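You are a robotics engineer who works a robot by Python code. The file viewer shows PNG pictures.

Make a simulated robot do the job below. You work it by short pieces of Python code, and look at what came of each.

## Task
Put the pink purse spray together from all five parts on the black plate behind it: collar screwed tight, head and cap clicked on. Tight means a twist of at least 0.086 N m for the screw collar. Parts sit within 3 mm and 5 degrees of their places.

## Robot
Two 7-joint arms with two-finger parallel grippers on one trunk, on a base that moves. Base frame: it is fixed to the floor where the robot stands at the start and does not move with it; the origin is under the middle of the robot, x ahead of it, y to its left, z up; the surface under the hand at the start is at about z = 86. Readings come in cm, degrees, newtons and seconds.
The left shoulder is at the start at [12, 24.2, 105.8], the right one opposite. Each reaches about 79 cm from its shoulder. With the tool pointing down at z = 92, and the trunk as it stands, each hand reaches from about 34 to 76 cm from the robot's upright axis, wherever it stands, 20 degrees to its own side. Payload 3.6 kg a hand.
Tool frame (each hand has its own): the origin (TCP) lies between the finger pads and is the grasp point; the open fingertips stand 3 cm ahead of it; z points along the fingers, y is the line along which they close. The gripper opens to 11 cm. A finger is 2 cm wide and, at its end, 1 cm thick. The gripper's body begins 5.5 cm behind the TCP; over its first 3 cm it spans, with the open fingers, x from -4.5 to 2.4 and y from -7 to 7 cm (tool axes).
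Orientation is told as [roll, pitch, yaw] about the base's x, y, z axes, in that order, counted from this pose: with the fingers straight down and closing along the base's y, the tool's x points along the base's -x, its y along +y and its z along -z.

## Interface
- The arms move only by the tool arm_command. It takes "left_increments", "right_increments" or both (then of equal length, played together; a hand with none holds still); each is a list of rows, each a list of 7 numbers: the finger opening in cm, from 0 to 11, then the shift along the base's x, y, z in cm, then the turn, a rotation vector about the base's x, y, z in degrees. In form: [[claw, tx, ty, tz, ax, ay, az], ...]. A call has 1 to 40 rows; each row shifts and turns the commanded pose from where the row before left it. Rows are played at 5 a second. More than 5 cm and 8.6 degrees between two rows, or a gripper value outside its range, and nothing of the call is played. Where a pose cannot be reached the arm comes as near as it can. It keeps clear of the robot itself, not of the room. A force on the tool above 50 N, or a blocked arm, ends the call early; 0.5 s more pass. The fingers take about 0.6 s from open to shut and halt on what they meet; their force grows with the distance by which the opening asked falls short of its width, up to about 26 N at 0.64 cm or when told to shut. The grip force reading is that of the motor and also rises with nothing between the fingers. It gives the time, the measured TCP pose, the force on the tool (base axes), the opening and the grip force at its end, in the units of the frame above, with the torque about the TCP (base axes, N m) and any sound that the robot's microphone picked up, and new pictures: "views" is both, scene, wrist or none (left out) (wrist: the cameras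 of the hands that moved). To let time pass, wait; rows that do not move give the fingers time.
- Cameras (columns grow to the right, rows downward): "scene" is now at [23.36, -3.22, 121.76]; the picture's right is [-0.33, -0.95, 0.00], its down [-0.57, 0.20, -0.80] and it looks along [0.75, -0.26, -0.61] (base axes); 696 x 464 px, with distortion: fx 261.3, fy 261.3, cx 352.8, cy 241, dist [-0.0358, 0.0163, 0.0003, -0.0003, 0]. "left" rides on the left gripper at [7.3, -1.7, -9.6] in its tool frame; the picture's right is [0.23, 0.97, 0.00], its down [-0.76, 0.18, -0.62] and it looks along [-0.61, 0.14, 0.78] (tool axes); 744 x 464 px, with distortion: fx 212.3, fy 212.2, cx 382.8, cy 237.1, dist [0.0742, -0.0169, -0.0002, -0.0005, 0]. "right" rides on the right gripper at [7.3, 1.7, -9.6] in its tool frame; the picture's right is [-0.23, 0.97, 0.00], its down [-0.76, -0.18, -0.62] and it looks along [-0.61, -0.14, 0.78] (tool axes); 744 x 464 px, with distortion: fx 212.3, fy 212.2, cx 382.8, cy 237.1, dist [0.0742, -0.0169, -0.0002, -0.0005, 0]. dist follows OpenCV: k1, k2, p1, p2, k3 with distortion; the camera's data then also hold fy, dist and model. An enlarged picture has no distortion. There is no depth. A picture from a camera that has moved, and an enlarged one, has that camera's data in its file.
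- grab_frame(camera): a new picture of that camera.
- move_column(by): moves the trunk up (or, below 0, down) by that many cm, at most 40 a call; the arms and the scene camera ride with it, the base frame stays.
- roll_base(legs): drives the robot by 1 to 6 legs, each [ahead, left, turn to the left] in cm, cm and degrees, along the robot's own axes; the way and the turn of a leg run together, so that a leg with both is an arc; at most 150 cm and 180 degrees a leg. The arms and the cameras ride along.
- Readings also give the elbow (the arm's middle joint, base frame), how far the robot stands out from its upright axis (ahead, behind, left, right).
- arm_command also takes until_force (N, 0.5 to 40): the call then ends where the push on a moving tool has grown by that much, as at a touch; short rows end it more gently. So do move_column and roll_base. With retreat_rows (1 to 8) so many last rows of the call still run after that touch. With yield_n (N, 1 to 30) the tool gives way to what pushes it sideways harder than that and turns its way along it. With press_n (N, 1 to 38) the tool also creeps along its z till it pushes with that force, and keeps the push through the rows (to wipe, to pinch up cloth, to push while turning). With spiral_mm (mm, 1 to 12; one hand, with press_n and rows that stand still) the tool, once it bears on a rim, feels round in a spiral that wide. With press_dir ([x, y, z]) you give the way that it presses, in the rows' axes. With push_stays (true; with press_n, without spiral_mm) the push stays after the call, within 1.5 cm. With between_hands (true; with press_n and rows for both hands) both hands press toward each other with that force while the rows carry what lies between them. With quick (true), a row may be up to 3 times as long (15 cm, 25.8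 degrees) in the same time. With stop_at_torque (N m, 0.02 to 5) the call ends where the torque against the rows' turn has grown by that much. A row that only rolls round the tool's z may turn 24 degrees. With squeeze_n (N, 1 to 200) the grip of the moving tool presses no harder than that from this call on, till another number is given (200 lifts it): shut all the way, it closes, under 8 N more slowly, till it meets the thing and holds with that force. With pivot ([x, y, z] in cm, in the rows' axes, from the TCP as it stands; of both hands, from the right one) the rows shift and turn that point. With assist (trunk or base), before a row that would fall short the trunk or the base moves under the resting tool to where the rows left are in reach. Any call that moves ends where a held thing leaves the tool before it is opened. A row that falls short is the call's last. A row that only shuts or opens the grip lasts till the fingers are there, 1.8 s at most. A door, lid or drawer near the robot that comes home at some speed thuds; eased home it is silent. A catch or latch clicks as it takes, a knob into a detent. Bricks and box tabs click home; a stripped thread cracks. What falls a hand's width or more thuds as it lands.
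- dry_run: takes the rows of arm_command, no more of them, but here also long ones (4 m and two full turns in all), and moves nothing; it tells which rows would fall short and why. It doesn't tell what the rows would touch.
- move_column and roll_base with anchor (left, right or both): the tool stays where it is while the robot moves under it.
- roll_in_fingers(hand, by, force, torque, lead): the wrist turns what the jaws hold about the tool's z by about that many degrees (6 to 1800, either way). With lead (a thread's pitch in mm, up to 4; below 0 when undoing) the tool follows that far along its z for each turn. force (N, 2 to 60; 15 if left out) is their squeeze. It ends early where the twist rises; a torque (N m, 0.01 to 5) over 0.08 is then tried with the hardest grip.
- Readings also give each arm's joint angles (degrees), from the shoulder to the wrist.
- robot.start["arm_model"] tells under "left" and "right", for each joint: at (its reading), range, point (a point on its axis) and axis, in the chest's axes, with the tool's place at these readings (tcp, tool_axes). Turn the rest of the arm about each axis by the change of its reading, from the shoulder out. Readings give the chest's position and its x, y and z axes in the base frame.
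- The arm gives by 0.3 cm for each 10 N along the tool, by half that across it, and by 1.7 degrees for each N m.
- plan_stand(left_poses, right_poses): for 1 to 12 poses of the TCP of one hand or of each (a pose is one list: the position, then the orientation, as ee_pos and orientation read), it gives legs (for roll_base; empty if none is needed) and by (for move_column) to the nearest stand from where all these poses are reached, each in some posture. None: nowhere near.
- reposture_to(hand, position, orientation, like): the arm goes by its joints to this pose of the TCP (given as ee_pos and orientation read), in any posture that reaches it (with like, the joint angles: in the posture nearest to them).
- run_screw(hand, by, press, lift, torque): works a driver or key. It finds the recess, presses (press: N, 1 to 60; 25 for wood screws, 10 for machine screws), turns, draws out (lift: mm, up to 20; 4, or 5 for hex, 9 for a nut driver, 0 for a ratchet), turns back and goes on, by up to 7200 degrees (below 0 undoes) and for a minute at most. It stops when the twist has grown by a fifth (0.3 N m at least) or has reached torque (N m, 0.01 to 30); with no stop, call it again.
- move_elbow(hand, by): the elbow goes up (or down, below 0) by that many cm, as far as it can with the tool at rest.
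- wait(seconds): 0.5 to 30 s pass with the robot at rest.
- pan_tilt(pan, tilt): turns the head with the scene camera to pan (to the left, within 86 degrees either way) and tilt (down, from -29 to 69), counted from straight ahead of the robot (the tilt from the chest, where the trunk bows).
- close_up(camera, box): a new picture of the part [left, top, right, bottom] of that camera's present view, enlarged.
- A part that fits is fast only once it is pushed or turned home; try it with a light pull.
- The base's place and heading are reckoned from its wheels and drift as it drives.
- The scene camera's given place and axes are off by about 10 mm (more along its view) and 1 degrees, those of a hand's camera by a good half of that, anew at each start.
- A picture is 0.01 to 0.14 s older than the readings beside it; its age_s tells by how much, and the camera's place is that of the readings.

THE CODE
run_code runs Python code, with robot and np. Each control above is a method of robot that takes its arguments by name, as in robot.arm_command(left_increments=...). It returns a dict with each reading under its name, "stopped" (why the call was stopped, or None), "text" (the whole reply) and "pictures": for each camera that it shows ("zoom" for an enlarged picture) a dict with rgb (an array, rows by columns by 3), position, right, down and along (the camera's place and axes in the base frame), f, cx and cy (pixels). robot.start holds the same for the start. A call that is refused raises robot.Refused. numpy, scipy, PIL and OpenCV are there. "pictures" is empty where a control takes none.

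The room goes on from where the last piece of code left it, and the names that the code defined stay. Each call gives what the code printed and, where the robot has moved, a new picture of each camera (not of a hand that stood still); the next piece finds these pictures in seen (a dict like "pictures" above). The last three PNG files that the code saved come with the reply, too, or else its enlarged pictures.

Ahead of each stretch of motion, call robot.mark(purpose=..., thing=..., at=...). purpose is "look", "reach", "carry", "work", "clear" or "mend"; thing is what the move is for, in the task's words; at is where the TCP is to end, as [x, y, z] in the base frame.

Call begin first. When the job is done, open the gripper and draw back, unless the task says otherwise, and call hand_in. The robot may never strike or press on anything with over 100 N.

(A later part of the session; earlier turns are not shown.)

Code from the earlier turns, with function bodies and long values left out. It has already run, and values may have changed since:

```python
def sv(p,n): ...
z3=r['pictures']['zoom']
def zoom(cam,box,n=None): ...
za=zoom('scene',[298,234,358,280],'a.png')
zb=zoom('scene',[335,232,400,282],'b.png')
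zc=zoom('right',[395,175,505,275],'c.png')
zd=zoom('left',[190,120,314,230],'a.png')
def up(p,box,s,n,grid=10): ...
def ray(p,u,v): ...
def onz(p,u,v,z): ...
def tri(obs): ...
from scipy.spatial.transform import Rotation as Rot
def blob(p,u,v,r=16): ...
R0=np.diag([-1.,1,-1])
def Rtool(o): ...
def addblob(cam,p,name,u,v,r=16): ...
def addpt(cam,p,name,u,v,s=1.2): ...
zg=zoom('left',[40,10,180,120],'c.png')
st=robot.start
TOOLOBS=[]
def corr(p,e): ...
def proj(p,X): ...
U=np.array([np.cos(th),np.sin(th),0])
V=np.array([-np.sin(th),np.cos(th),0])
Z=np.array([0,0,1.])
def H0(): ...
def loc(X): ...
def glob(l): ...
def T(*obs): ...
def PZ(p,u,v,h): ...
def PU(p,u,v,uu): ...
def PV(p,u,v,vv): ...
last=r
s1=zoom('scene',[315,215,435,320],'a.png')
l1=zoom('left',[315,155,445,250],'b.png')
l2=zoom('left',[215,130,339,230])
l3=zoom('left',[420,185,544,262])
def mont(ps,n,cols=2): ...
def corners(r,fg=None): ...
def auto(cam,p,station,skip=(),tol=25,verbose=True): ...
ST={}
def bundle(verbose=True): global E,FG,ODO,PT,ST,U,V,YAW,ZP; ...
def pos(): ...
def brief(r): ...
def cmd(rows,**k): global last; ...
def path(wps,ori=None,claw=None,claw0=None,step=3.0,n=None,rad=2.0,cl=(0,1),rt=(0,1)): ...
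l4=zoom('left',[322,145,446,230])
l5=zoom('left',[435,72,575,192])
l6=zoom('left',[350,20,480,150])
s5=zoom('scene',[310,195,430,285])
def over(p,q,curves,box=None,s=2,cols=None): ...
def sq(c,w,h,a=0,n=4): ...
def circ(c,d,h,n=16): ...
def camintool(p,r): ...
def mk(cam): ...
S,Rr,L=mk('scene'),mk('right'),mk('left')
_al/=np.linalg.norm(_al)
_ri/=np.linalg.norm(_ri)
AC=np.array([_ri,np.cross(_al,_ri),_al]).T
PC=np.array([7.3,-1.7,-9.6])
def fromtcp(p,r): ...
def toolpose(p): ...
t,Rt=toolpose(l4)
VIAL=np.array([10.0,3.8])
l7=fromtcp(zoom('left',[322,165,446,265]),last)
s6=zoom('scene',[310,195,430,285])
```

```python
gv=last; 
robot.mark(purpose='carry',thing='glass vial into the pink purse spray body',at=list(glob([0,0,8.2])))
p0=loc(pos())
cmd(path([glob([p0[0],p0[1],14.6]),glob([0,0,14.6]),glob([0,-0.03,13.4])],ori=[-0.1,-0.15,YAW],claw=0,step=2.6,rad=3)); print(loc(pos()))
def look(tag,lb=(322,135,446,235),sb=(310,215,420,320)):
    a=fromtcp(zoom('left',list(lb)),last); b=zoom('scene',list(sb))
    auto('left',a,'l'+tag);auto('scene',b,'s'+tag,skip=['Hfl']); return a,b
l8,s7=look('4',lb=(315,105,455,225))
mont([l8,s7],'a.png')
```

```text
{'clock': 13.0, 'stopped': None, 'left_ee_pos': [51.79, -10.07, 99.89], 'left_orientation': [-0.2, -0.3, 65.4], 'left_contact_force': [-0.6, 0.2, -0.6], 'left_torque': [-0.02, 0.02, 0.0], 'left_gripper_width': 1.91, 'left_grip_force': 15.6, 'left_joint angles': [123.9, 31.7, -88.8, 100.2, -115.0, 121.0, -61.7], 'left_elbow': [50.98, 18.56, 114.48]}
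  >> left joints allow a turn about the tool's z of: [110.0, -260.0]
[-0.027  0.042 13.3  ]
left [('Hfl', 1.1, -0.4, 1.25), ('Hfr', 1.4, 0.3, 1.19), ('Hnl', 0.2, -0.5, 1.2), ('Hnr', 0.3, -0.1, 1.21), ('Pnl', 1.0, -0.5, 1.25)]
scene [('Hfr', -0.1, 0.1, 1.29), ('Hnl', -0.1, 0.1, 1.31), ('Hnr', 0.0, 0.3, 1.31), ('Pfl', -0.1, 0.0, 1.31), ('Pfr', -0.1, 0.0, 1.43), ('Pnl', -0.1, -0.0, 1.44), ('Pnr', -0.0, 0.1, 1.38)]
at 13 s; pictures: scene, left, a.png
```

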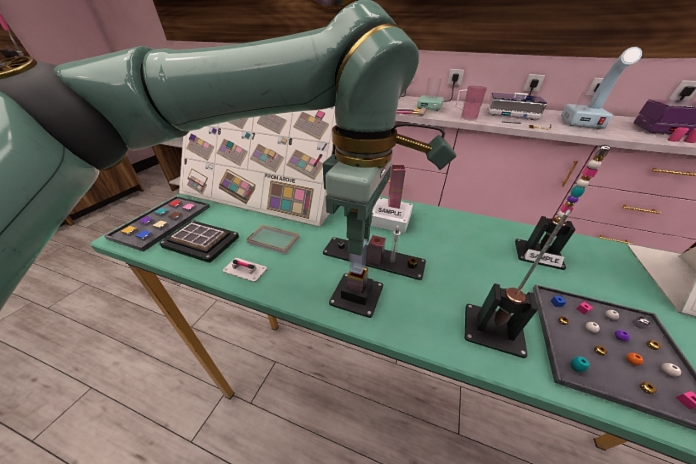

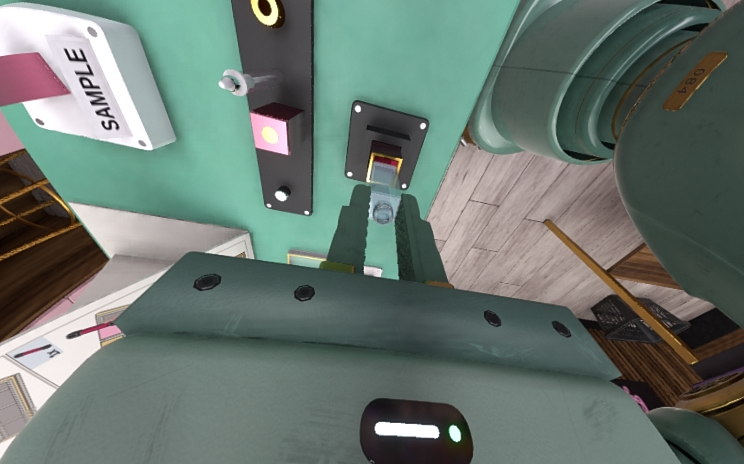

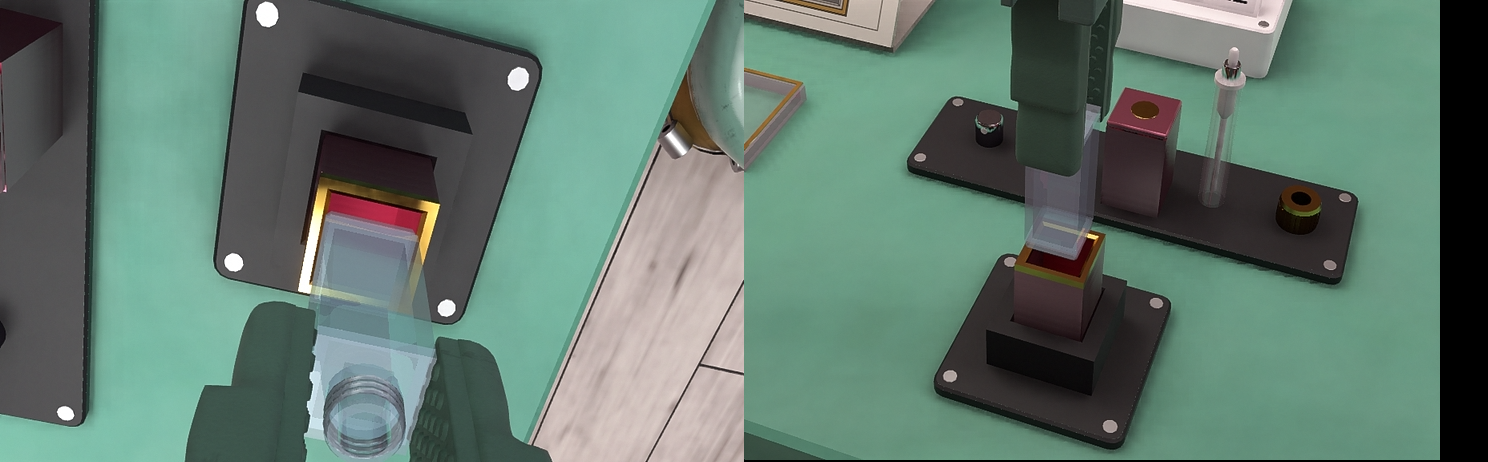

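```python
bundle()
s8=zoom('scene',[335,252,381,290]); s8['st']='s4'
cur=[sq((0,0),2.6,5.0),sq((0,0.1),1.95,5.65)]
cols=[(0,255,0),(255,0,0)]
mont([over(l8,L(l8),cur,box=(280,160,460,330),s=4,cols=cols),over(s8,S(s8),cur,box=(180,60,540,420),s=2,cols=cols)],'a.png')
```

```text
cost 18.6 315 E {'scene': array([-0.261, -0.358,  0.492,  1.004,  0.602, -1.007]), 'right': array([-0.579,  0.493, -0.273,  0.132, -0.303,  0.279]), 'left': array([ 0.009,  0.232,  0.19 , -0.181, -0.163,  0.282])} FG [0.979 3.045 0.066] ZP 86.579 0.105 odo [ 0.028  0.026 -0.275] H0 [ 51.79  -10.112  86.58 ] [0.025 0.027 0.105] yaw 65.49 len 18.79
at 13 s; pictures: a.png
```

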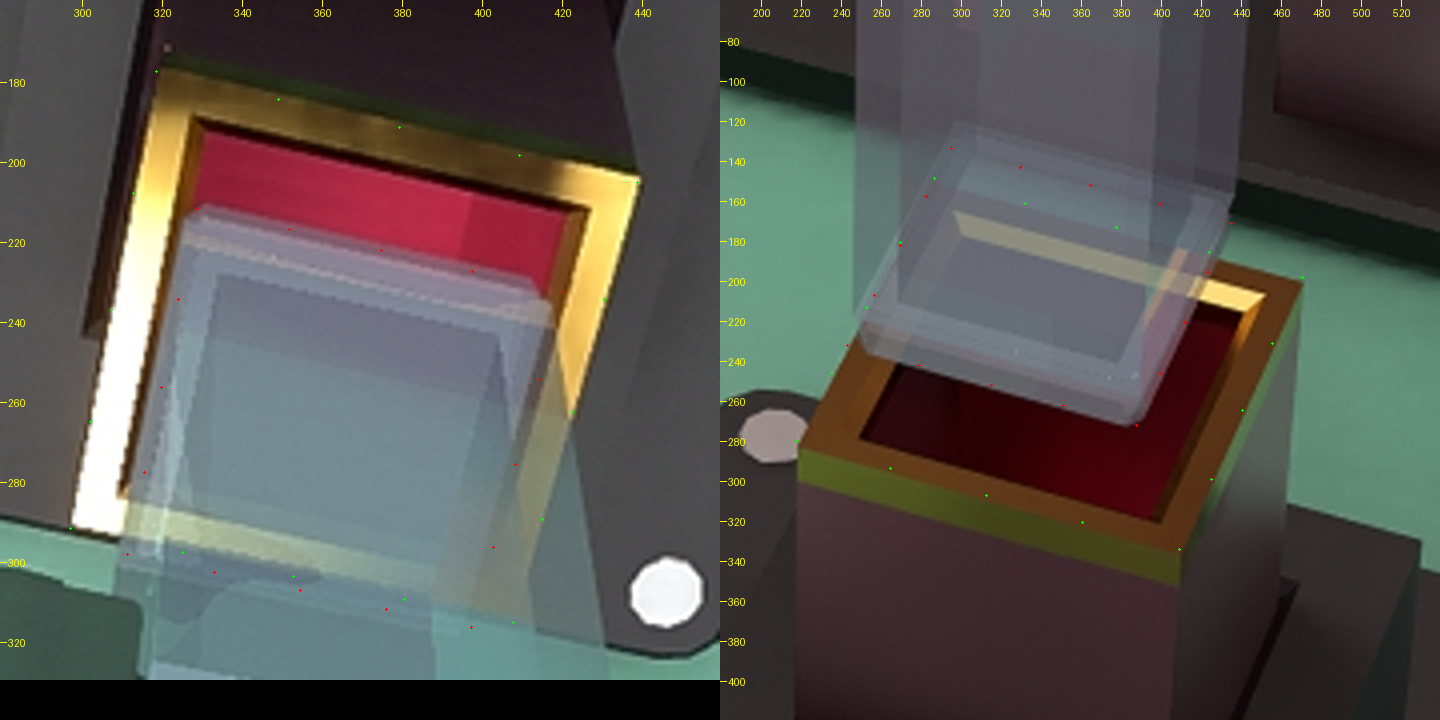

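```python
a=T((L(l8),417.5,235),(S(s8),391,259));b=T((L(l8),326,213),(S(s8),435,158));c=T((L(l8),309.5,299.5),(S(s8),246.5,220))
print(a,b,c); cen=(b[0]+c[0])/2; print(cen)
print('body',T((L(l8),440,203.5),(S(s8),409.5,335)),T((L(l8),319.5,176),(S(s8),471,200)),T((L(l8),297,290),(S(s8),217,281)))
```

```text
(array([-0.905, -0.882,  5.832]), [0.01, 0.01]) (array([ 1.033, -0.869,  5.816]), [0.03, 0.03]) (array([0.942, 1.824, 3.89 ]), [0.11, 0.11])
[0.987 0.477 4.853]
body (array([-1.313, -1.322,  4.999]), [0.02, 0.02]) (array([ 1.287, -1.317,  4.983]), [0.01, 0.01]) (array([1.25 , 2.392, 2.204]), [0.15, 0.15])
at 13 s; pictures: none, as the robot has not moved
```

```python
def D(u,v,z): return list(u*U+v*V+z*Z)
rows=[[0,*D(-0.06,-0.10,-0.2),0,0,0],[0,0,0,-0.3,0,0,0],[0,0,0,-0.3,0,0,0]]+[[0,0,0,-0.5,0,0,0]]*7+[[0,0,0,-0.25,0,0,0]]*2+[[0,0,0,-0.15,0,0,0]]*4
cmd(rows,until_force=6); print(loc(pos()))
l9,s9=look('5',lb=(315,135,455,255))
s10=zoom('scene',[330,250,390,300]); s10['st']='s5'
mont([l9,s10],'a.png')
```

```text
{'clock': 16.4, 'stopped': None, 'left_ee_pos': [51.77, -10.14, 94.75], 'left_orientation': [-0.2, -0.1, 65.4], 'left_contact_force': [0.5, 1.2, 3.3], 'left_torque': [0.08, 0.01, 0.0], 'left_gripper_width': 1.91, 'left_grip_force': 15.6, 'left_joint angles': [116.2, 32.9, -88.1, 103.8, -119.3, 116.7, -57.5], 'left_elbow': [51.97, 18.84, 110.53]}
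  >> left joints allow a turn about the tool's z of: [120.0, -250.0]
[-0.007 -0.034  8.17 ]
left [('Hfl', -1.9, 2.2, 1.22), ('Hnr', -3.0, 2.7, 1.19), ('Pnl', -1.9, 2.1, 1.25)]
scene [('Hfr', -0.0, -0.2, 1.29), ('Hnl', 0.0, -0.2, 1.27), ('Hnr', 0.1, 0.0, 1.31), ('Pfr', -0.1, -0.2, 1.42), ('Pnl', 0.0, -0.2, 1.37), ('Pnr', -0.0, -0.1, 1.34)]
at 16 s; pictures: scene, left, a.png
```

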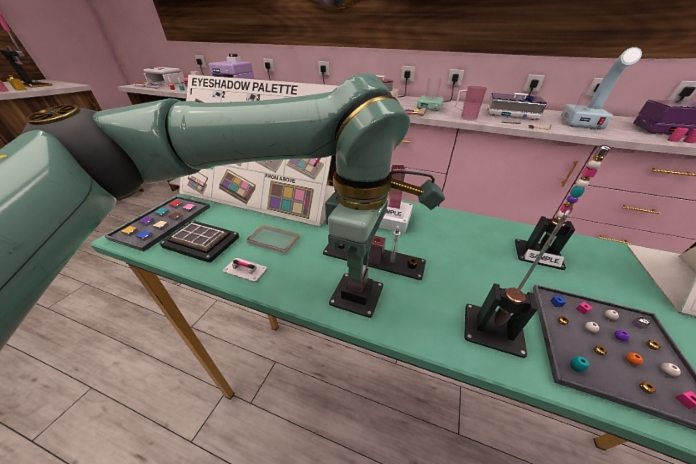

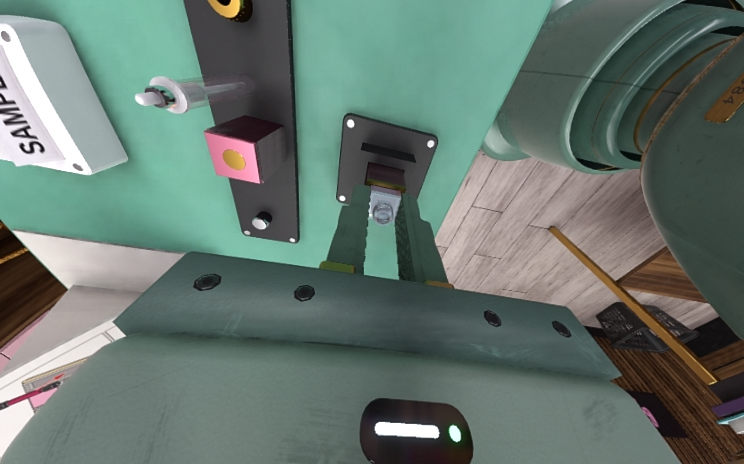

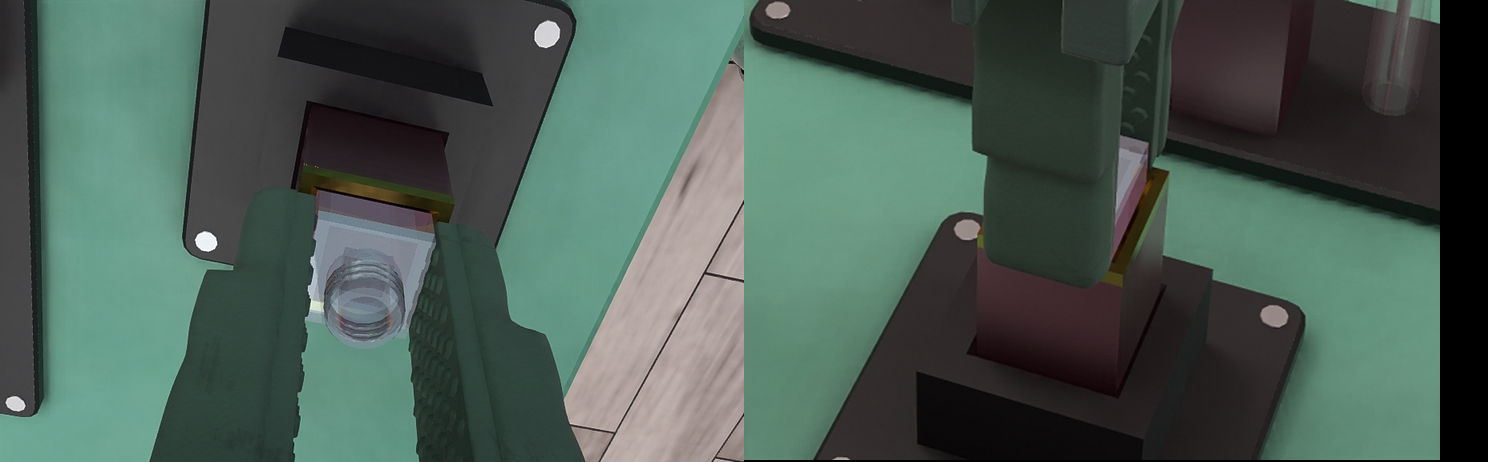

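```python
robot.mark(purpose='work',thing='press the glass vial home in the body',at=list(glob([0,0,8.1])))
cmd([[0,0,0,-0.12,0,0,0],[0,0,0,-0.12,0,0,0],[0,0,0,0,0,0,0],[0,0,0,0,0,0,0]]); print(loc(pos()))
l10,s11=look('6',lb=(315,135,455,255))
s12=zoom('scene',[330,250,390,300]); s12['st']='s6'
mont([l10,s12],'a.png')
```

```text
{'clock': 17.3, 'stopped': None, 'left_ee_pos': [51.77, -10.14, 94.74], 'left_orientation': [-0.2, -0.1, 65.4], 'left_contact_force': [-0.4, 0.9, 8.7], 'left_torque': [0.13, 0.05, 0.01], 'left_gripper_width': 1.91, 'left_grip_force': 15.1, 'left_joint angles': [116.2, 32.8, -88.1, 103.7, -119.3, 116.6, -57.5], 'left_elbow': [51.97, 18.84, 110.53]}
  >> left_mean force: [-0.41, 1.23, 8.56]
  >> right_mean force: [0.24, -0.12, 0.13]
  >> left joints allow a turn about the tool's z of: [120.0, -250.0]
[-0.007 -0.034  8.16 ]
left [('Hfl', -1.7, 2.3, 1.22), ('Hnr', -2.7, 2.9, 1.19), ('Pnl', -1.8, 2.1, 1.26)]
scene [('Hfr', 0.0, -0.0, 1.3), ('Hnl', 0.1, 0.0, 1.29), ('Hnr', 0.1, 0.0, 1.31), ('Pfr', -0.1, -0.0, 1.43), ('Pnl', 0.1, -0.1, 1.32), ('Pnr', -0.0, 0.0, 1.35)]
at 17 s; pictures: scene, a.png
```

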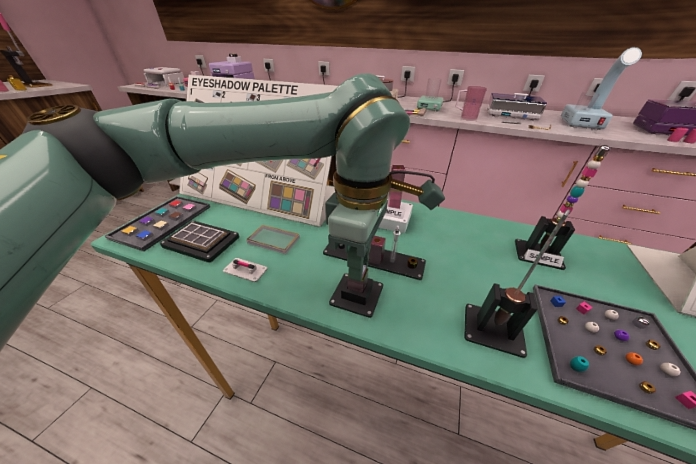

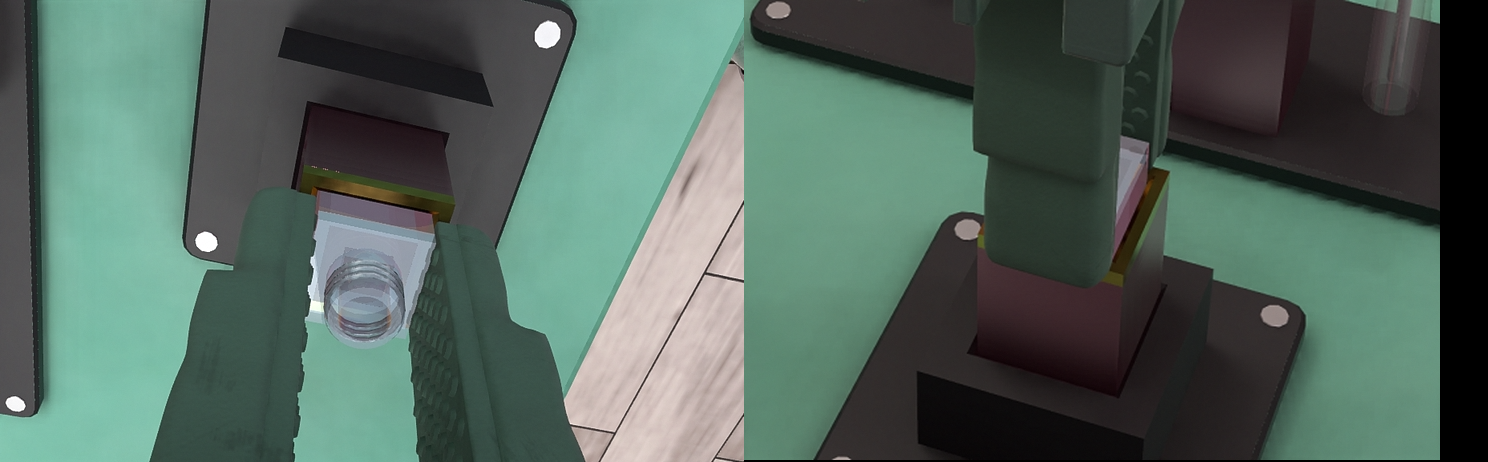

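```python
robot.mark(purpose='clear',thing='glass vial',at=list(glob([0,0,8.5])))
cmd([[2.8,0,0,0.3,0,0,0],[2.8,0,0,0.15,0,0,0]]); print(loc(pos()))
PUMP=np.array([10.02,-3.8])
robot.mark(purpose='reach',thing='pump with dip tube',at=list(glob([*PUMP,9.95])))
p0=loc(pos())
cmd(path([glob([p0[0],p0[1],13.0]),glob([*PUMP,13.2]),glob([*PUMP,10.0])],ori=[0,0,YAW],claw=2.4,claw0=2.8,cl=(.3,.7),step=2.6,rad=2)); print(loc(pos()))
l11,s13=look('7',lb=(315,135,455,255),sb=(340,190,450,290))
s14=zoom('scene',[372,205,432,270]); s14['st']='s7'
mont([l11,s14],'a.png')
```

```text
{'clock': 18.0, 'stopped': None, 'left_ee_pos': [51.76, -10.18, 94.73], 'left_orientation': [-0.2, -0.1, 65.4], 'left_contact_force': [0.0, 0.2, -0.1], 'left_torque': [0.0, -0.03, 0.0], 'left_gripper_width': 2.83, 'left_grip_force': 0.1, 'left_joint angles': [116.3, 32.8, -88.2, 103.7, -119.2, 116.7, -57.4], 'left_elbow': [51.98, 18.53, 111.03]}
  >> left joints allow a turn about the tool's z of: [120.0, -250.0]
[ 0.001 -0.074  8.15 ]
{'clock': 20.4, 'stopped': None, 'left_ee_pos': [59.26, -17.86, 96.54], 'left_orientation': [0.2, 0.0, 65.5], 'left_contact_force': [0.5, 0.5, 0.3], 'left_torque': [0.01, 0.0, -0.01], 'left_gripper_width': 2.52, 'left_grip_force': 0.1, 'left_joint angles': [119.6, 16.0, -93.6, 69.4, -116.8, 116.4, -75.2], 'left_elbow': [50.61, 9.36, 112.85]}
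  >> left joints allow a turn about the tool's z of: [100.0, -270.0]
[10.011 -3.951  9.96 ]
left [('Hfr', 2.5, -4.9, 1.25)]
scene [('Hfr', -0.1, -0.1, 1.32), ('Pfl', 0.0, 0.0, 1.47), ('Pnl', -0.0, -0.1, 1.32)]
at 20 s; pictures: scene, left, a.png
```

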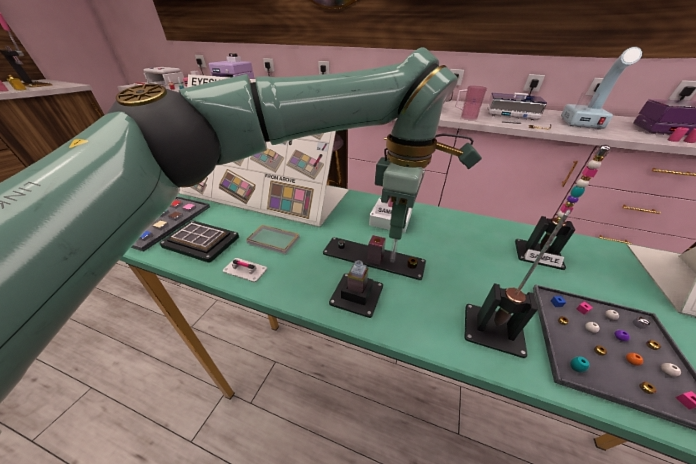

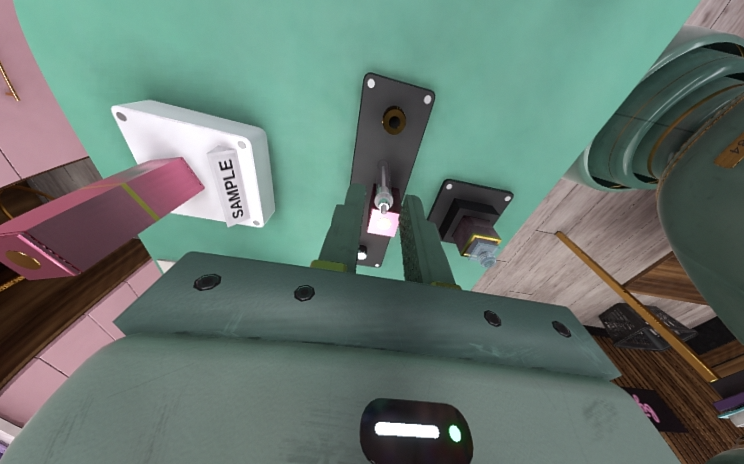

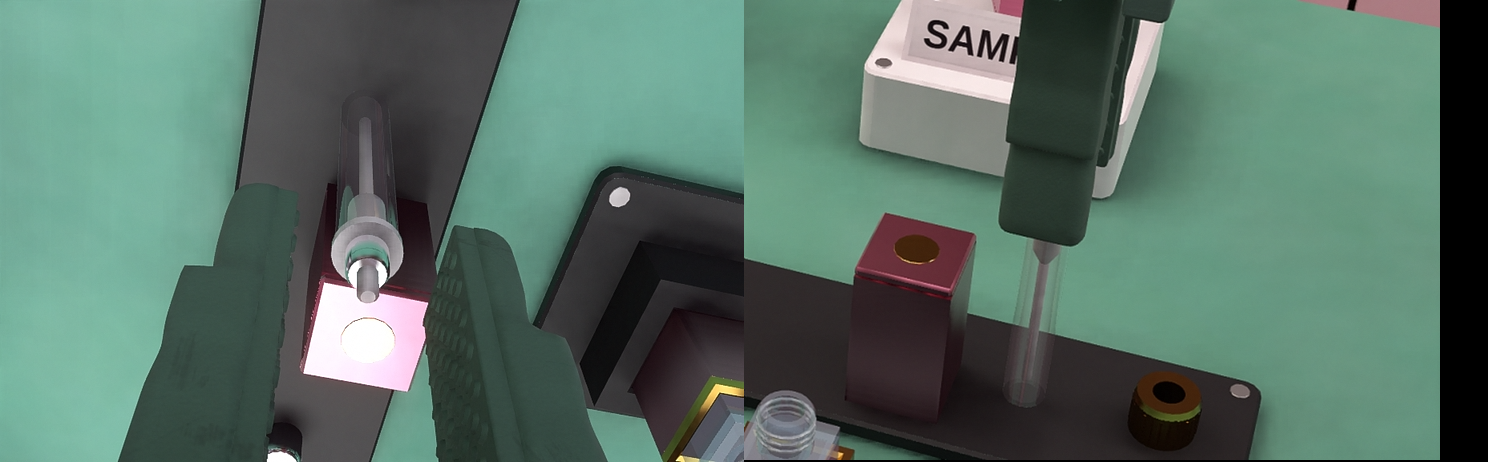

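```python
l12=fromtcp(zoom('left',[340,60,464,150]),last); auto('left',l12,'l7')
l13=fromtcp(zoom('left',[415,170,539,280]),last); auto('left',l13,'l7')
bundle()
print(loc(toolpose(l11)[0]),loc(pos()))
print('tip',PZ(L(l11),367.5,296,8.17),'flange',PZ(L(l11),367,252,6.75))
print('pump',T((L(l6),401.5,109.5),(S(zb),319.5,43.5),(L(l11),367.5,296)),T((L(l6),386.5,110),(S(zb),316.5,102),(L(l11),367,252)))
s15=zoom('scene',[337,253,381,290]); s15['st']='s7'
cur=[sq((0,0),2.6,5.0),sq((0,0),1.95,5.82),circ((0,0),1.27,6.8),circ((0,0),0.85,6.8)]
mont([over(s15,S(s15),cur,box=(180,40,540,400),s=2),over(l13,L(l13),cur,box=(290,240,470,420),s=4),over(l12,L(l12),[circ((10,-7.6),1.6,1.29),circ((10,-7.6),.8,1.29)],box=(230,200,410,380),s=4),over(l11,L(l11),[circ(PUMP,1.27,6.75)],box=(280,140,460,320),s=4)],'a.png')
```

```text
left [('Pfr', 6.1, -9.4, 1.2), ('Pnr', 5.6, -8.9, 1.2)]
left [('Hfr', 2.7, -5.2, 1.24), ('Hnr', 2.6, -5.0, 1.27)]
cost 28.7 403 E {'scene': array([-0.28 , -0.384,  0.499,  0.966,  0.634, -0.93 ]), 'right': array([-0.579,  0.506, -0.264,  0.189, -0.308,  0.332]), 'left': array([ 0.006,  0.235,  0.194, -0.173, -0.163,  0.349])} FG [0.979 3.042 0.064] ZP 86.576 0.103 odo [ 0.013 -0.    -0.247] H0 [ 51.792 -10.106  86.575] [0.02  0.023 0.103] yaw 65.37 len 18.788
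[10.049 -3.849 10.01 ] [10.02  -3.935  9.965]
tip [ 9.992 -3.845  8.171] flange [ 9.992 -3.853  6.751]
pump (array([10.   , -3.805,  8.158]), [0.01, 0.02, 0.03]) (array([10.   , -3.818,  6.739]), [0.0, 0.03, 0.03])
at 20 s; pictures: a.png
```

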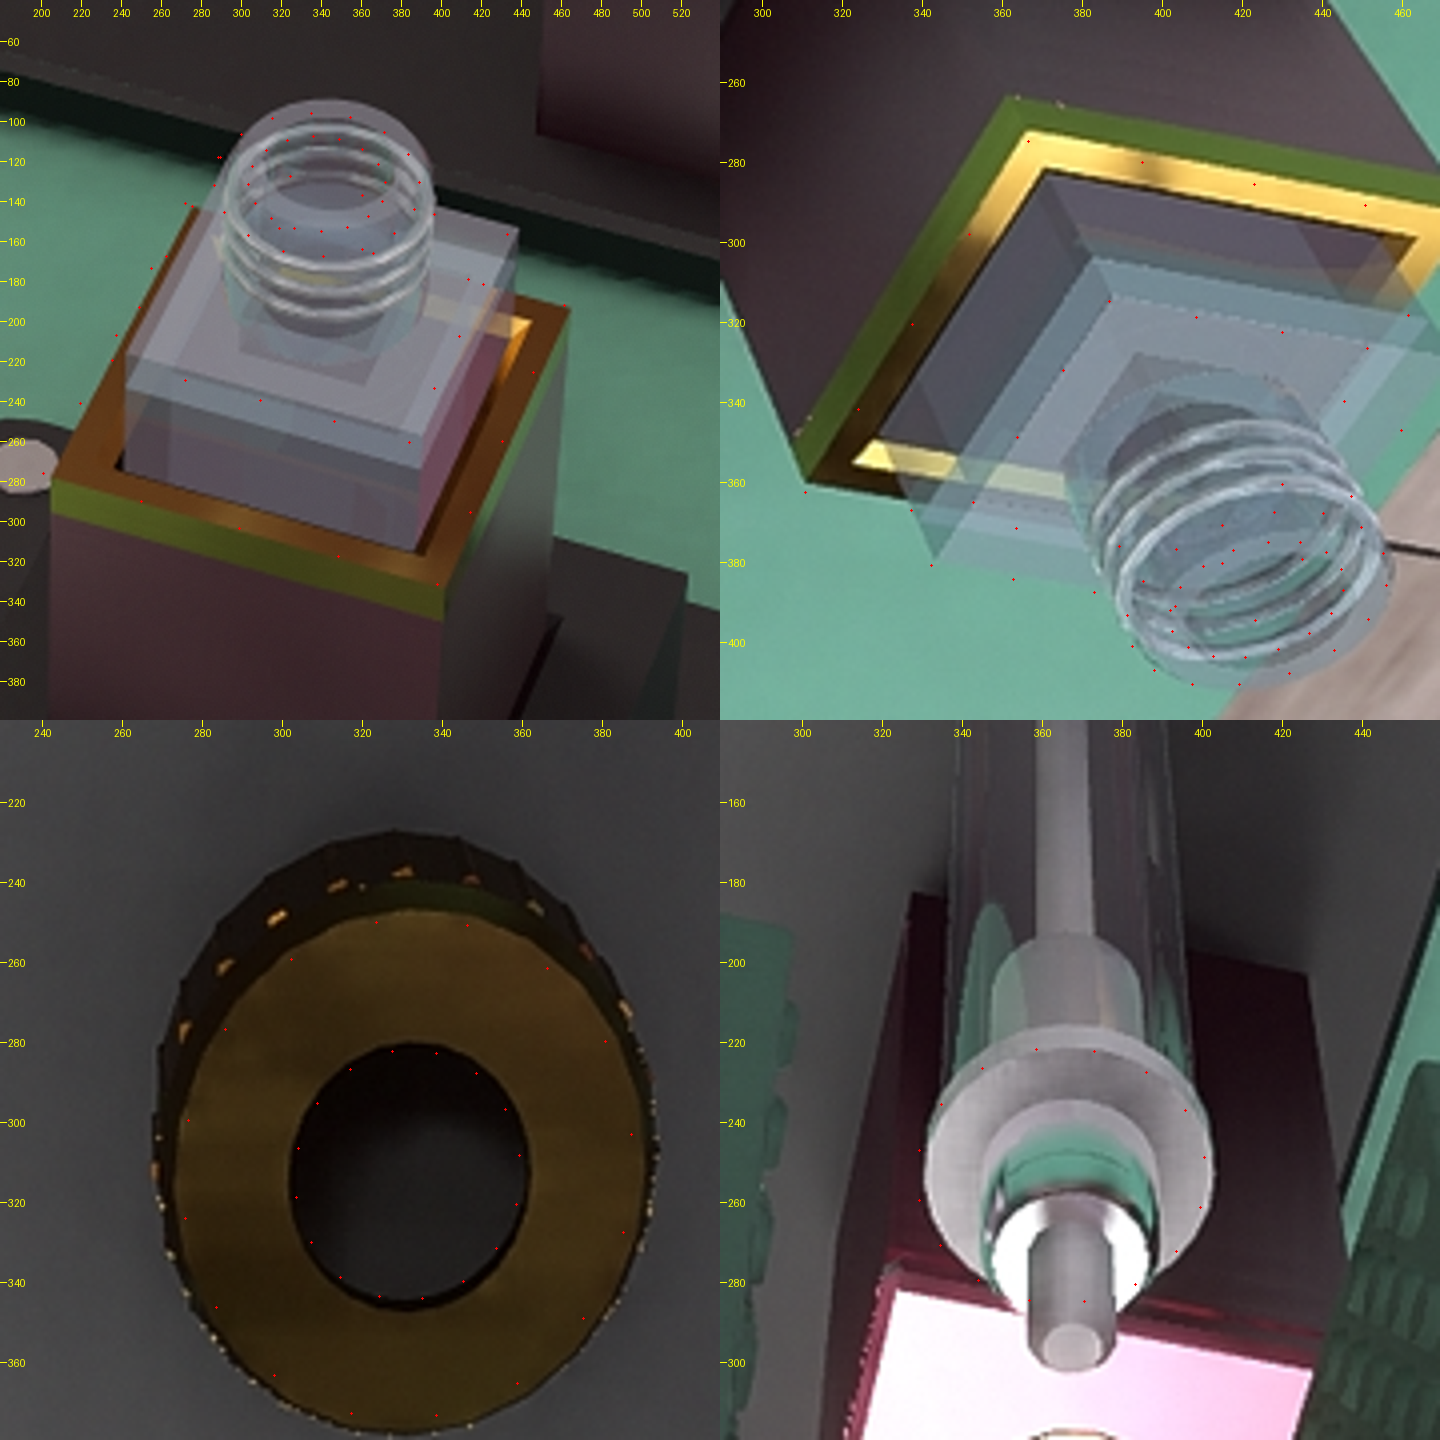

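```python
cmd([[0,*D(-0.03,0,-0.08),0,0,0],[0,0,0,0,0,0,0]],squeeze_n=12); print(loc(pos()))
if 0.55<last['left_gripper_width']<0.95:
    robot.mark(purpose='carry',thing='pump with dip tube into the vial',at=list(glob([0,-0.05,10.2])))
    p0=loc(pos()); gp=p0
    cmd(path([glob([p0[0],p0[1]+0.05,18.3]),glob([0,-0.08,18.3]),glob([0,-0.08,17.1])],ori=[0.1,0,YAW],claw=0,step=2.4,rad=1.6)); print(loc(pos()))
l14,s16=look('8',lb=(322,115,446,225),sb=(305,205,425,320))
s17=zoom('scene',[335,235,385,280]); s17['st']='s8'
mont([l14,s17],'a.png')
```

```text
{'clock': 22.0, 'stopped': None, 'left_ee_pos': [59.38, -17.67, 96.53], 'left_orientation': [0.3, -0.1, 65.5], 'left_contact_force': [0.3, 0.1, 1.5], 'left_torque': [-0.02, 0.0, 0.0], 'left_gripper_width': 0.66, 'left_grip_force': 13.4, 'left_joint angles': [119.5, 16.0, -93.6, 69.3, -116.8, 116.4, -75.3], 'left_elbow': [50.61, 9.36, 112.85]}
  >> left joints allow a turn about the tool's z of: [100.0, -270.0]
[10.05  -3.713  9.955]
{'clock': 24.9, 'stopped': None, 'left_ee_pos': [51.6, -10.16, 103.79], 'left_orientation': [0.1, 0.0, 65.5], 'left_contact_force': [-0.3, -0.6, 0.1], 'left_torque': [-0.02, 0.04, -0.01], 'left_gripper_width': 0.66, 'left_grip_force': 13.2, 'left_joint angles': [128.3, 30.5, -87.9, 96.8, -113.4, 125.3, -65.3], 'left_elbow': [50.5, 18.02, 116.62]}
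  >> left joints allow a turn about the tool's z of: [110.0, -260.0]
[-0.152 -0.129 17.215]
left [('Hfl', 1.6, 2.9, 1.24), ('Hnl', 1.7, 2.9, 1.23), ('Hnr', 1.8, 2.7, 1.2), ('Pnl', 1.7, 2.7, 1.24)]
scene [('Hfr', -0.0, -0.1, 1.35), ('Hnl', -0.1, 0.1, 1.3), ('Hnr', 0.1, 0.1, 1.31), ('Pfl', -0.1, 0.1, 1.52), ('Pfr', -0.0, -0.0, 1.41), ('Pnl', -0.1, -0.0, 1.31), ('Pnr', 0.0, 0.0, 1.39)]
at 25 s; pictures: scene, left, a.png
```

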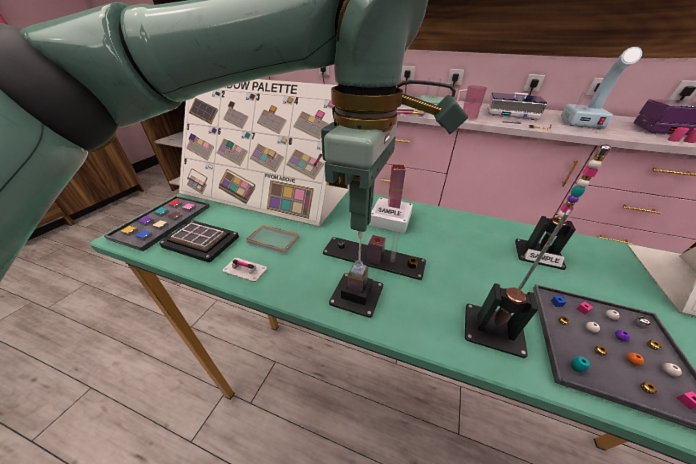

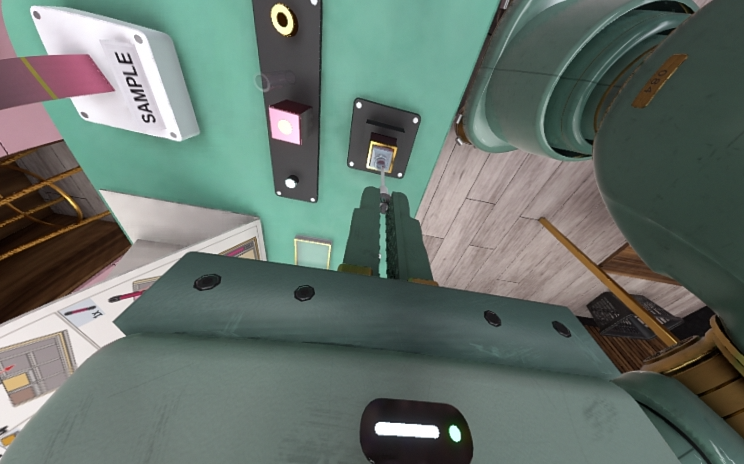

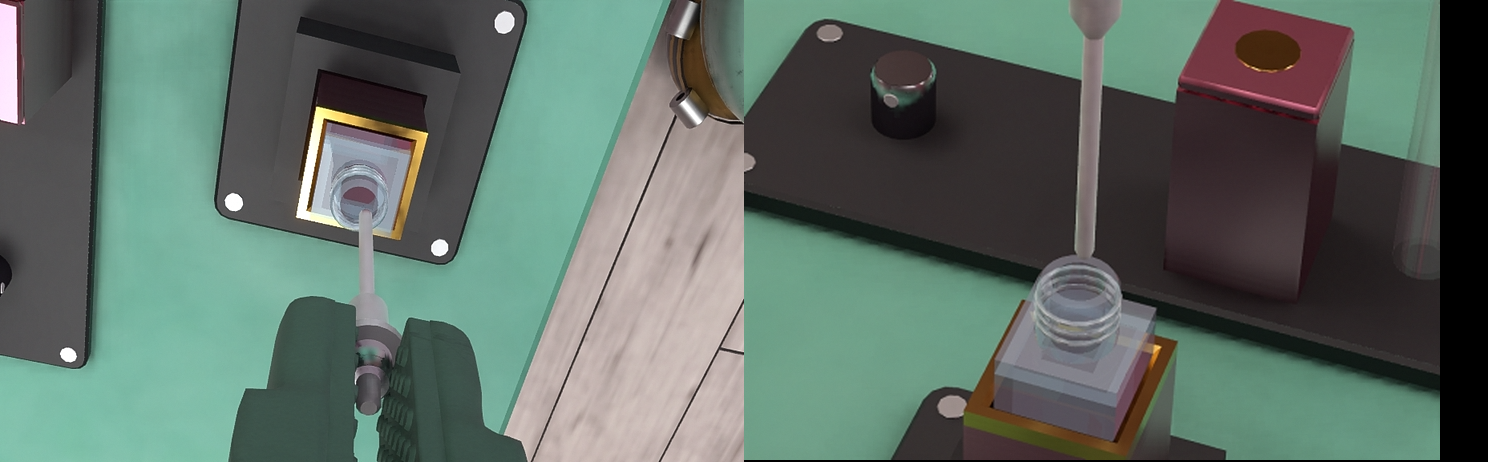

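```python
bundle()
print('tool',loc(toolpose(l14)[0]),loc(pos()))
print('tip',T((L(l14),365.5,215),(S(s17),340.5,252)))
print('cone',T((L(l14),368,299),(S(s17),350,33)))
print('neck',T((L(l14),358.5,205),(S(s17),334,284)))
cur=[circ((0,-0.05),1.27,6.83),circ((0,-0.05),.85,6.83),[glob([0,-0.05,h]) for h in np.arange(7,15.5,.5)]]
mont([over(l14,L(l14),cur,box=(280,150,460,420),s=3),over(s17,S(s17),cur,box=(220,0,490,405),s=2)],'a.png')
```

```text
cost 31.0 437 E {'scene': array([-0.282, -0.383,  0.492,  0.965,  0.634, -0.928]), 'right': array([-0.581,  0.507, -0.268,  0.195, -0.305,  0.333]), 'left': array([ 0.009,  0.24 ,  0.194, -0.151, -0.17 ,  0.35 ])} FG [0.979 3.042 0.064] ZP 86.578 0.103 odo [ 0.014 -0.002 -0.247] H0 [ 51.787 -10.102  86.577] [0.02  0.023 0.103] yaw 65.36 len 18.789
tool [-0.11  -0.157 17.18 ] [-0.146 -0.131 17.213]
tip (array([-0.088, -0.163,  7.708]), [0.01, 0.01])
cone (array([-0.115, -0.185, 11.836]), [0.02, 0.02])
neck (array([ 0.043, -0.047,  6.897]), [0.01, 0.01])
at 25 s; pictures: a.png
```

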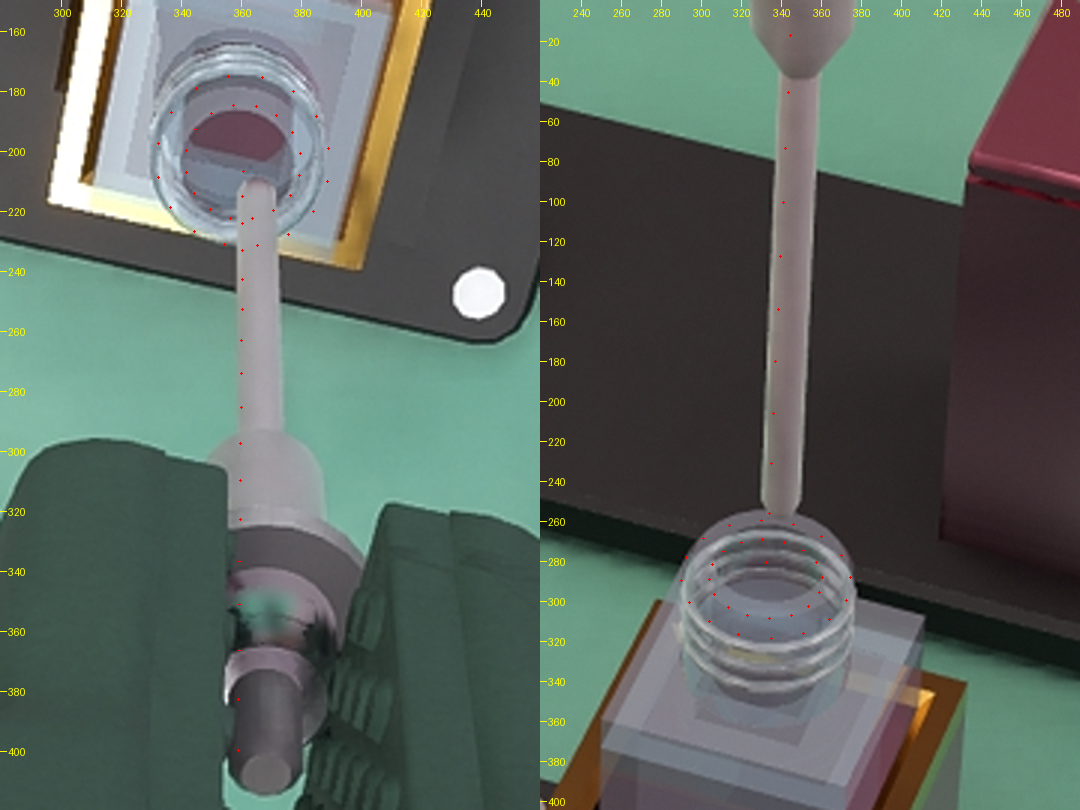

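```python
rows=[[0,*D(0.13,0.11,-0.4),0,0,0]]+[[0,0,0,-0.5,0,0,0]]*11+[[0,0,0,-0.3,0,0,0]]*3+[[0,0,0,-0.15,0,0,0]]*3
cmd(rows,until_force=4); print(loc(pos()))
l15,s18=look('9',lb=(322,125,446,235),sb=(305,205,425,320))
s19=zoom('scene',[335,245,385,290]); s19['st']='s9'
mont([l15,s19],'a.png')
```

```text
{'clock': 29.0, 'stopped': "stopped in row 18 (left hand): the force on the tool changed by as much as was asked; the commanded pose now lies on the row's line, as far along as the tool got", 'left_ee_pos': [51.69, -10.24, 96.81], 'left_orientation': [0.1, 0.0, 65.6], 'left_contact_force': [-0.7, 0.1, 1.7], 'left_torque': [0.04, 0.01, -0.01], 'left_gripper_width': 0.66, 'left_grip_force': 13.1, 'left_joint angles': [120.0, 32.3, -88.8, 102.2, -116.5, 117.9, -58.9], 'left_elbow': [51.64, 18.65, 112.56]}
  >> left joints allow a turn about the tool's z of: [110.0, -260.0]
  >> stopped in row 18 (left hand): the force on the tool changed by as much as was asked; the commanded pose now lies on the row's line, as far along as the tool got
[-0.031 -0.166 10.233]
left [('Hfl', 4.2, -2.2, 1.21), ('Hnr', 2.7, -2.4, 1.2)]
scene [('Hfr', -0.0, -0.0, 1.32), ('Hnl', -0.0, -0.0, 1.29), ('Hnr', -0.1, -0.0, 1.27), ('Pfl', -0.1, 0.0, 1.49), ('Pfr', 0.0, 0.0, 1.44), ('Pnl', -0.0, -0.0, 1.36), ('Pnr', -0.0, -0.1, 1.34)]
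at 29 s; pictures: scene, left, a.png
```

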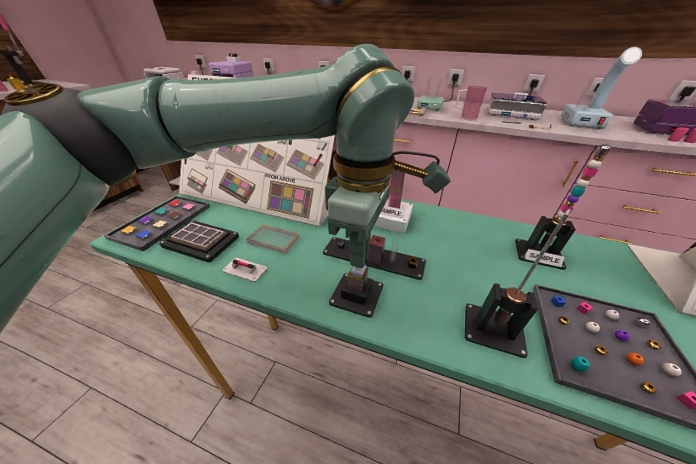

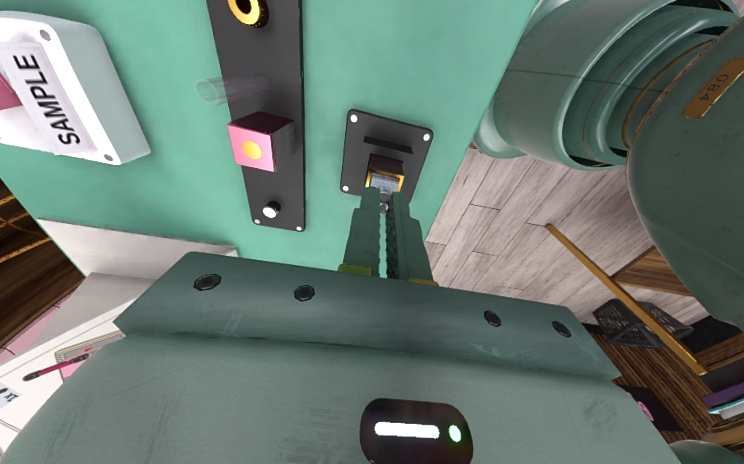

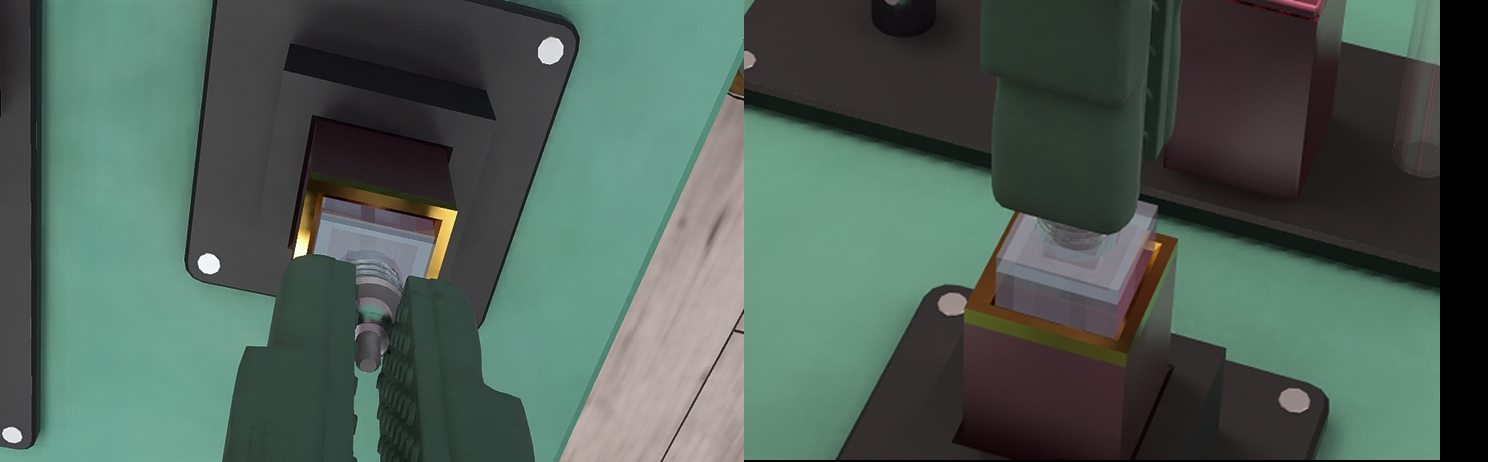

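```python
robot.mark(purpose='clear',thing='pump with dip tube',at=list(glob([0,-0.1,10.3])))
cmd([[2.6,0,0,0,0,0,0]]); print(loc(pos()))
COL=np.array([9.98,-7.6])
robot.mark(purpose='reach',thing='screw collar',at=list(glob([*COL,3.35])))
p0=loc(pos())
cmd(path([glob([p0[0],p0[1],13.2]),glob([*COL,12.0]),glob([*COL,3.45])],ori=[0,0,YAW],claw=3.2,claw0=2.6,cl=(.3,.6),step=3.0,rad=2)); print(loc(pos()))
l16,s20=look('10',lb=(315,125,465,255),sb=(325,210,445,320))
s21=zoom('scene',[337,245,381,285]); s21['st']='s10'
mont([l16,s20,s21],'a.png')
```

```text
{'clock': 30.2, 'stopped': None, 'left_ee_pos': [51.7, -10.19, 96.79], 'left_orientation': [0.1, 0.0, 65.5], 'left_contact_force': [-0.1, 0.2, 0.1], 'left_torque': [0.01, -0.04, 0.0], 'left_gripper_width': 2.54, 'left_grip_force': 0.0, 'left_joint angles': [120.0, 32.4, -88.9, 102.3, -116.5, 117.9, -58.9], 'left_elbow': [51.52, 18.76, 112.52]}
  >> left_mean force: [-0.04, -0.15, 0.44]
  >> right_mean force: [-0.04, -0.09, 0.11]
  >> left joints allow a turn about the tool's z of: [110.0, -260.0]
[-0.043 -0.117 10.213]
{'clock': 33.0, 'stopped': None, 'left_ee_pos': [57.83, -21.13, 90.16], 'left_orientation': [-0.1, 0.2, 65.5], 'left_contact_force': [0.5, -0.4, 0.0], 'left_torque': [0.0, 0.0, 0.0], 'left_gripper_width': 3.14, 'left_grip_force': 0.0, 'left_joint angles': [112.9, 11.2, -94.4, 68.1, -117.7, 108.5, -68.1], 'left_elbow': [50.58, 6.76, 109.25]}
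  >> left joints allow a turn about the tool's z of: [100.0, -260.0]
[10.09  -7.505  3.583]
left [('Pnr', -0.5, 2.9, 1.23)]
scene [('Hfr', 0.3, 0.0, 1.32), ('Hnl', 0.2, 0.0, 1.29), ('Hnr', 0.2, 0.2, 1.35), ('Pfl', 0.2, 0.0, 1.44), ('Pnl', 0.2, -0.1, 1.38)]
at 33 s; pictures: scene, left, a.png
```

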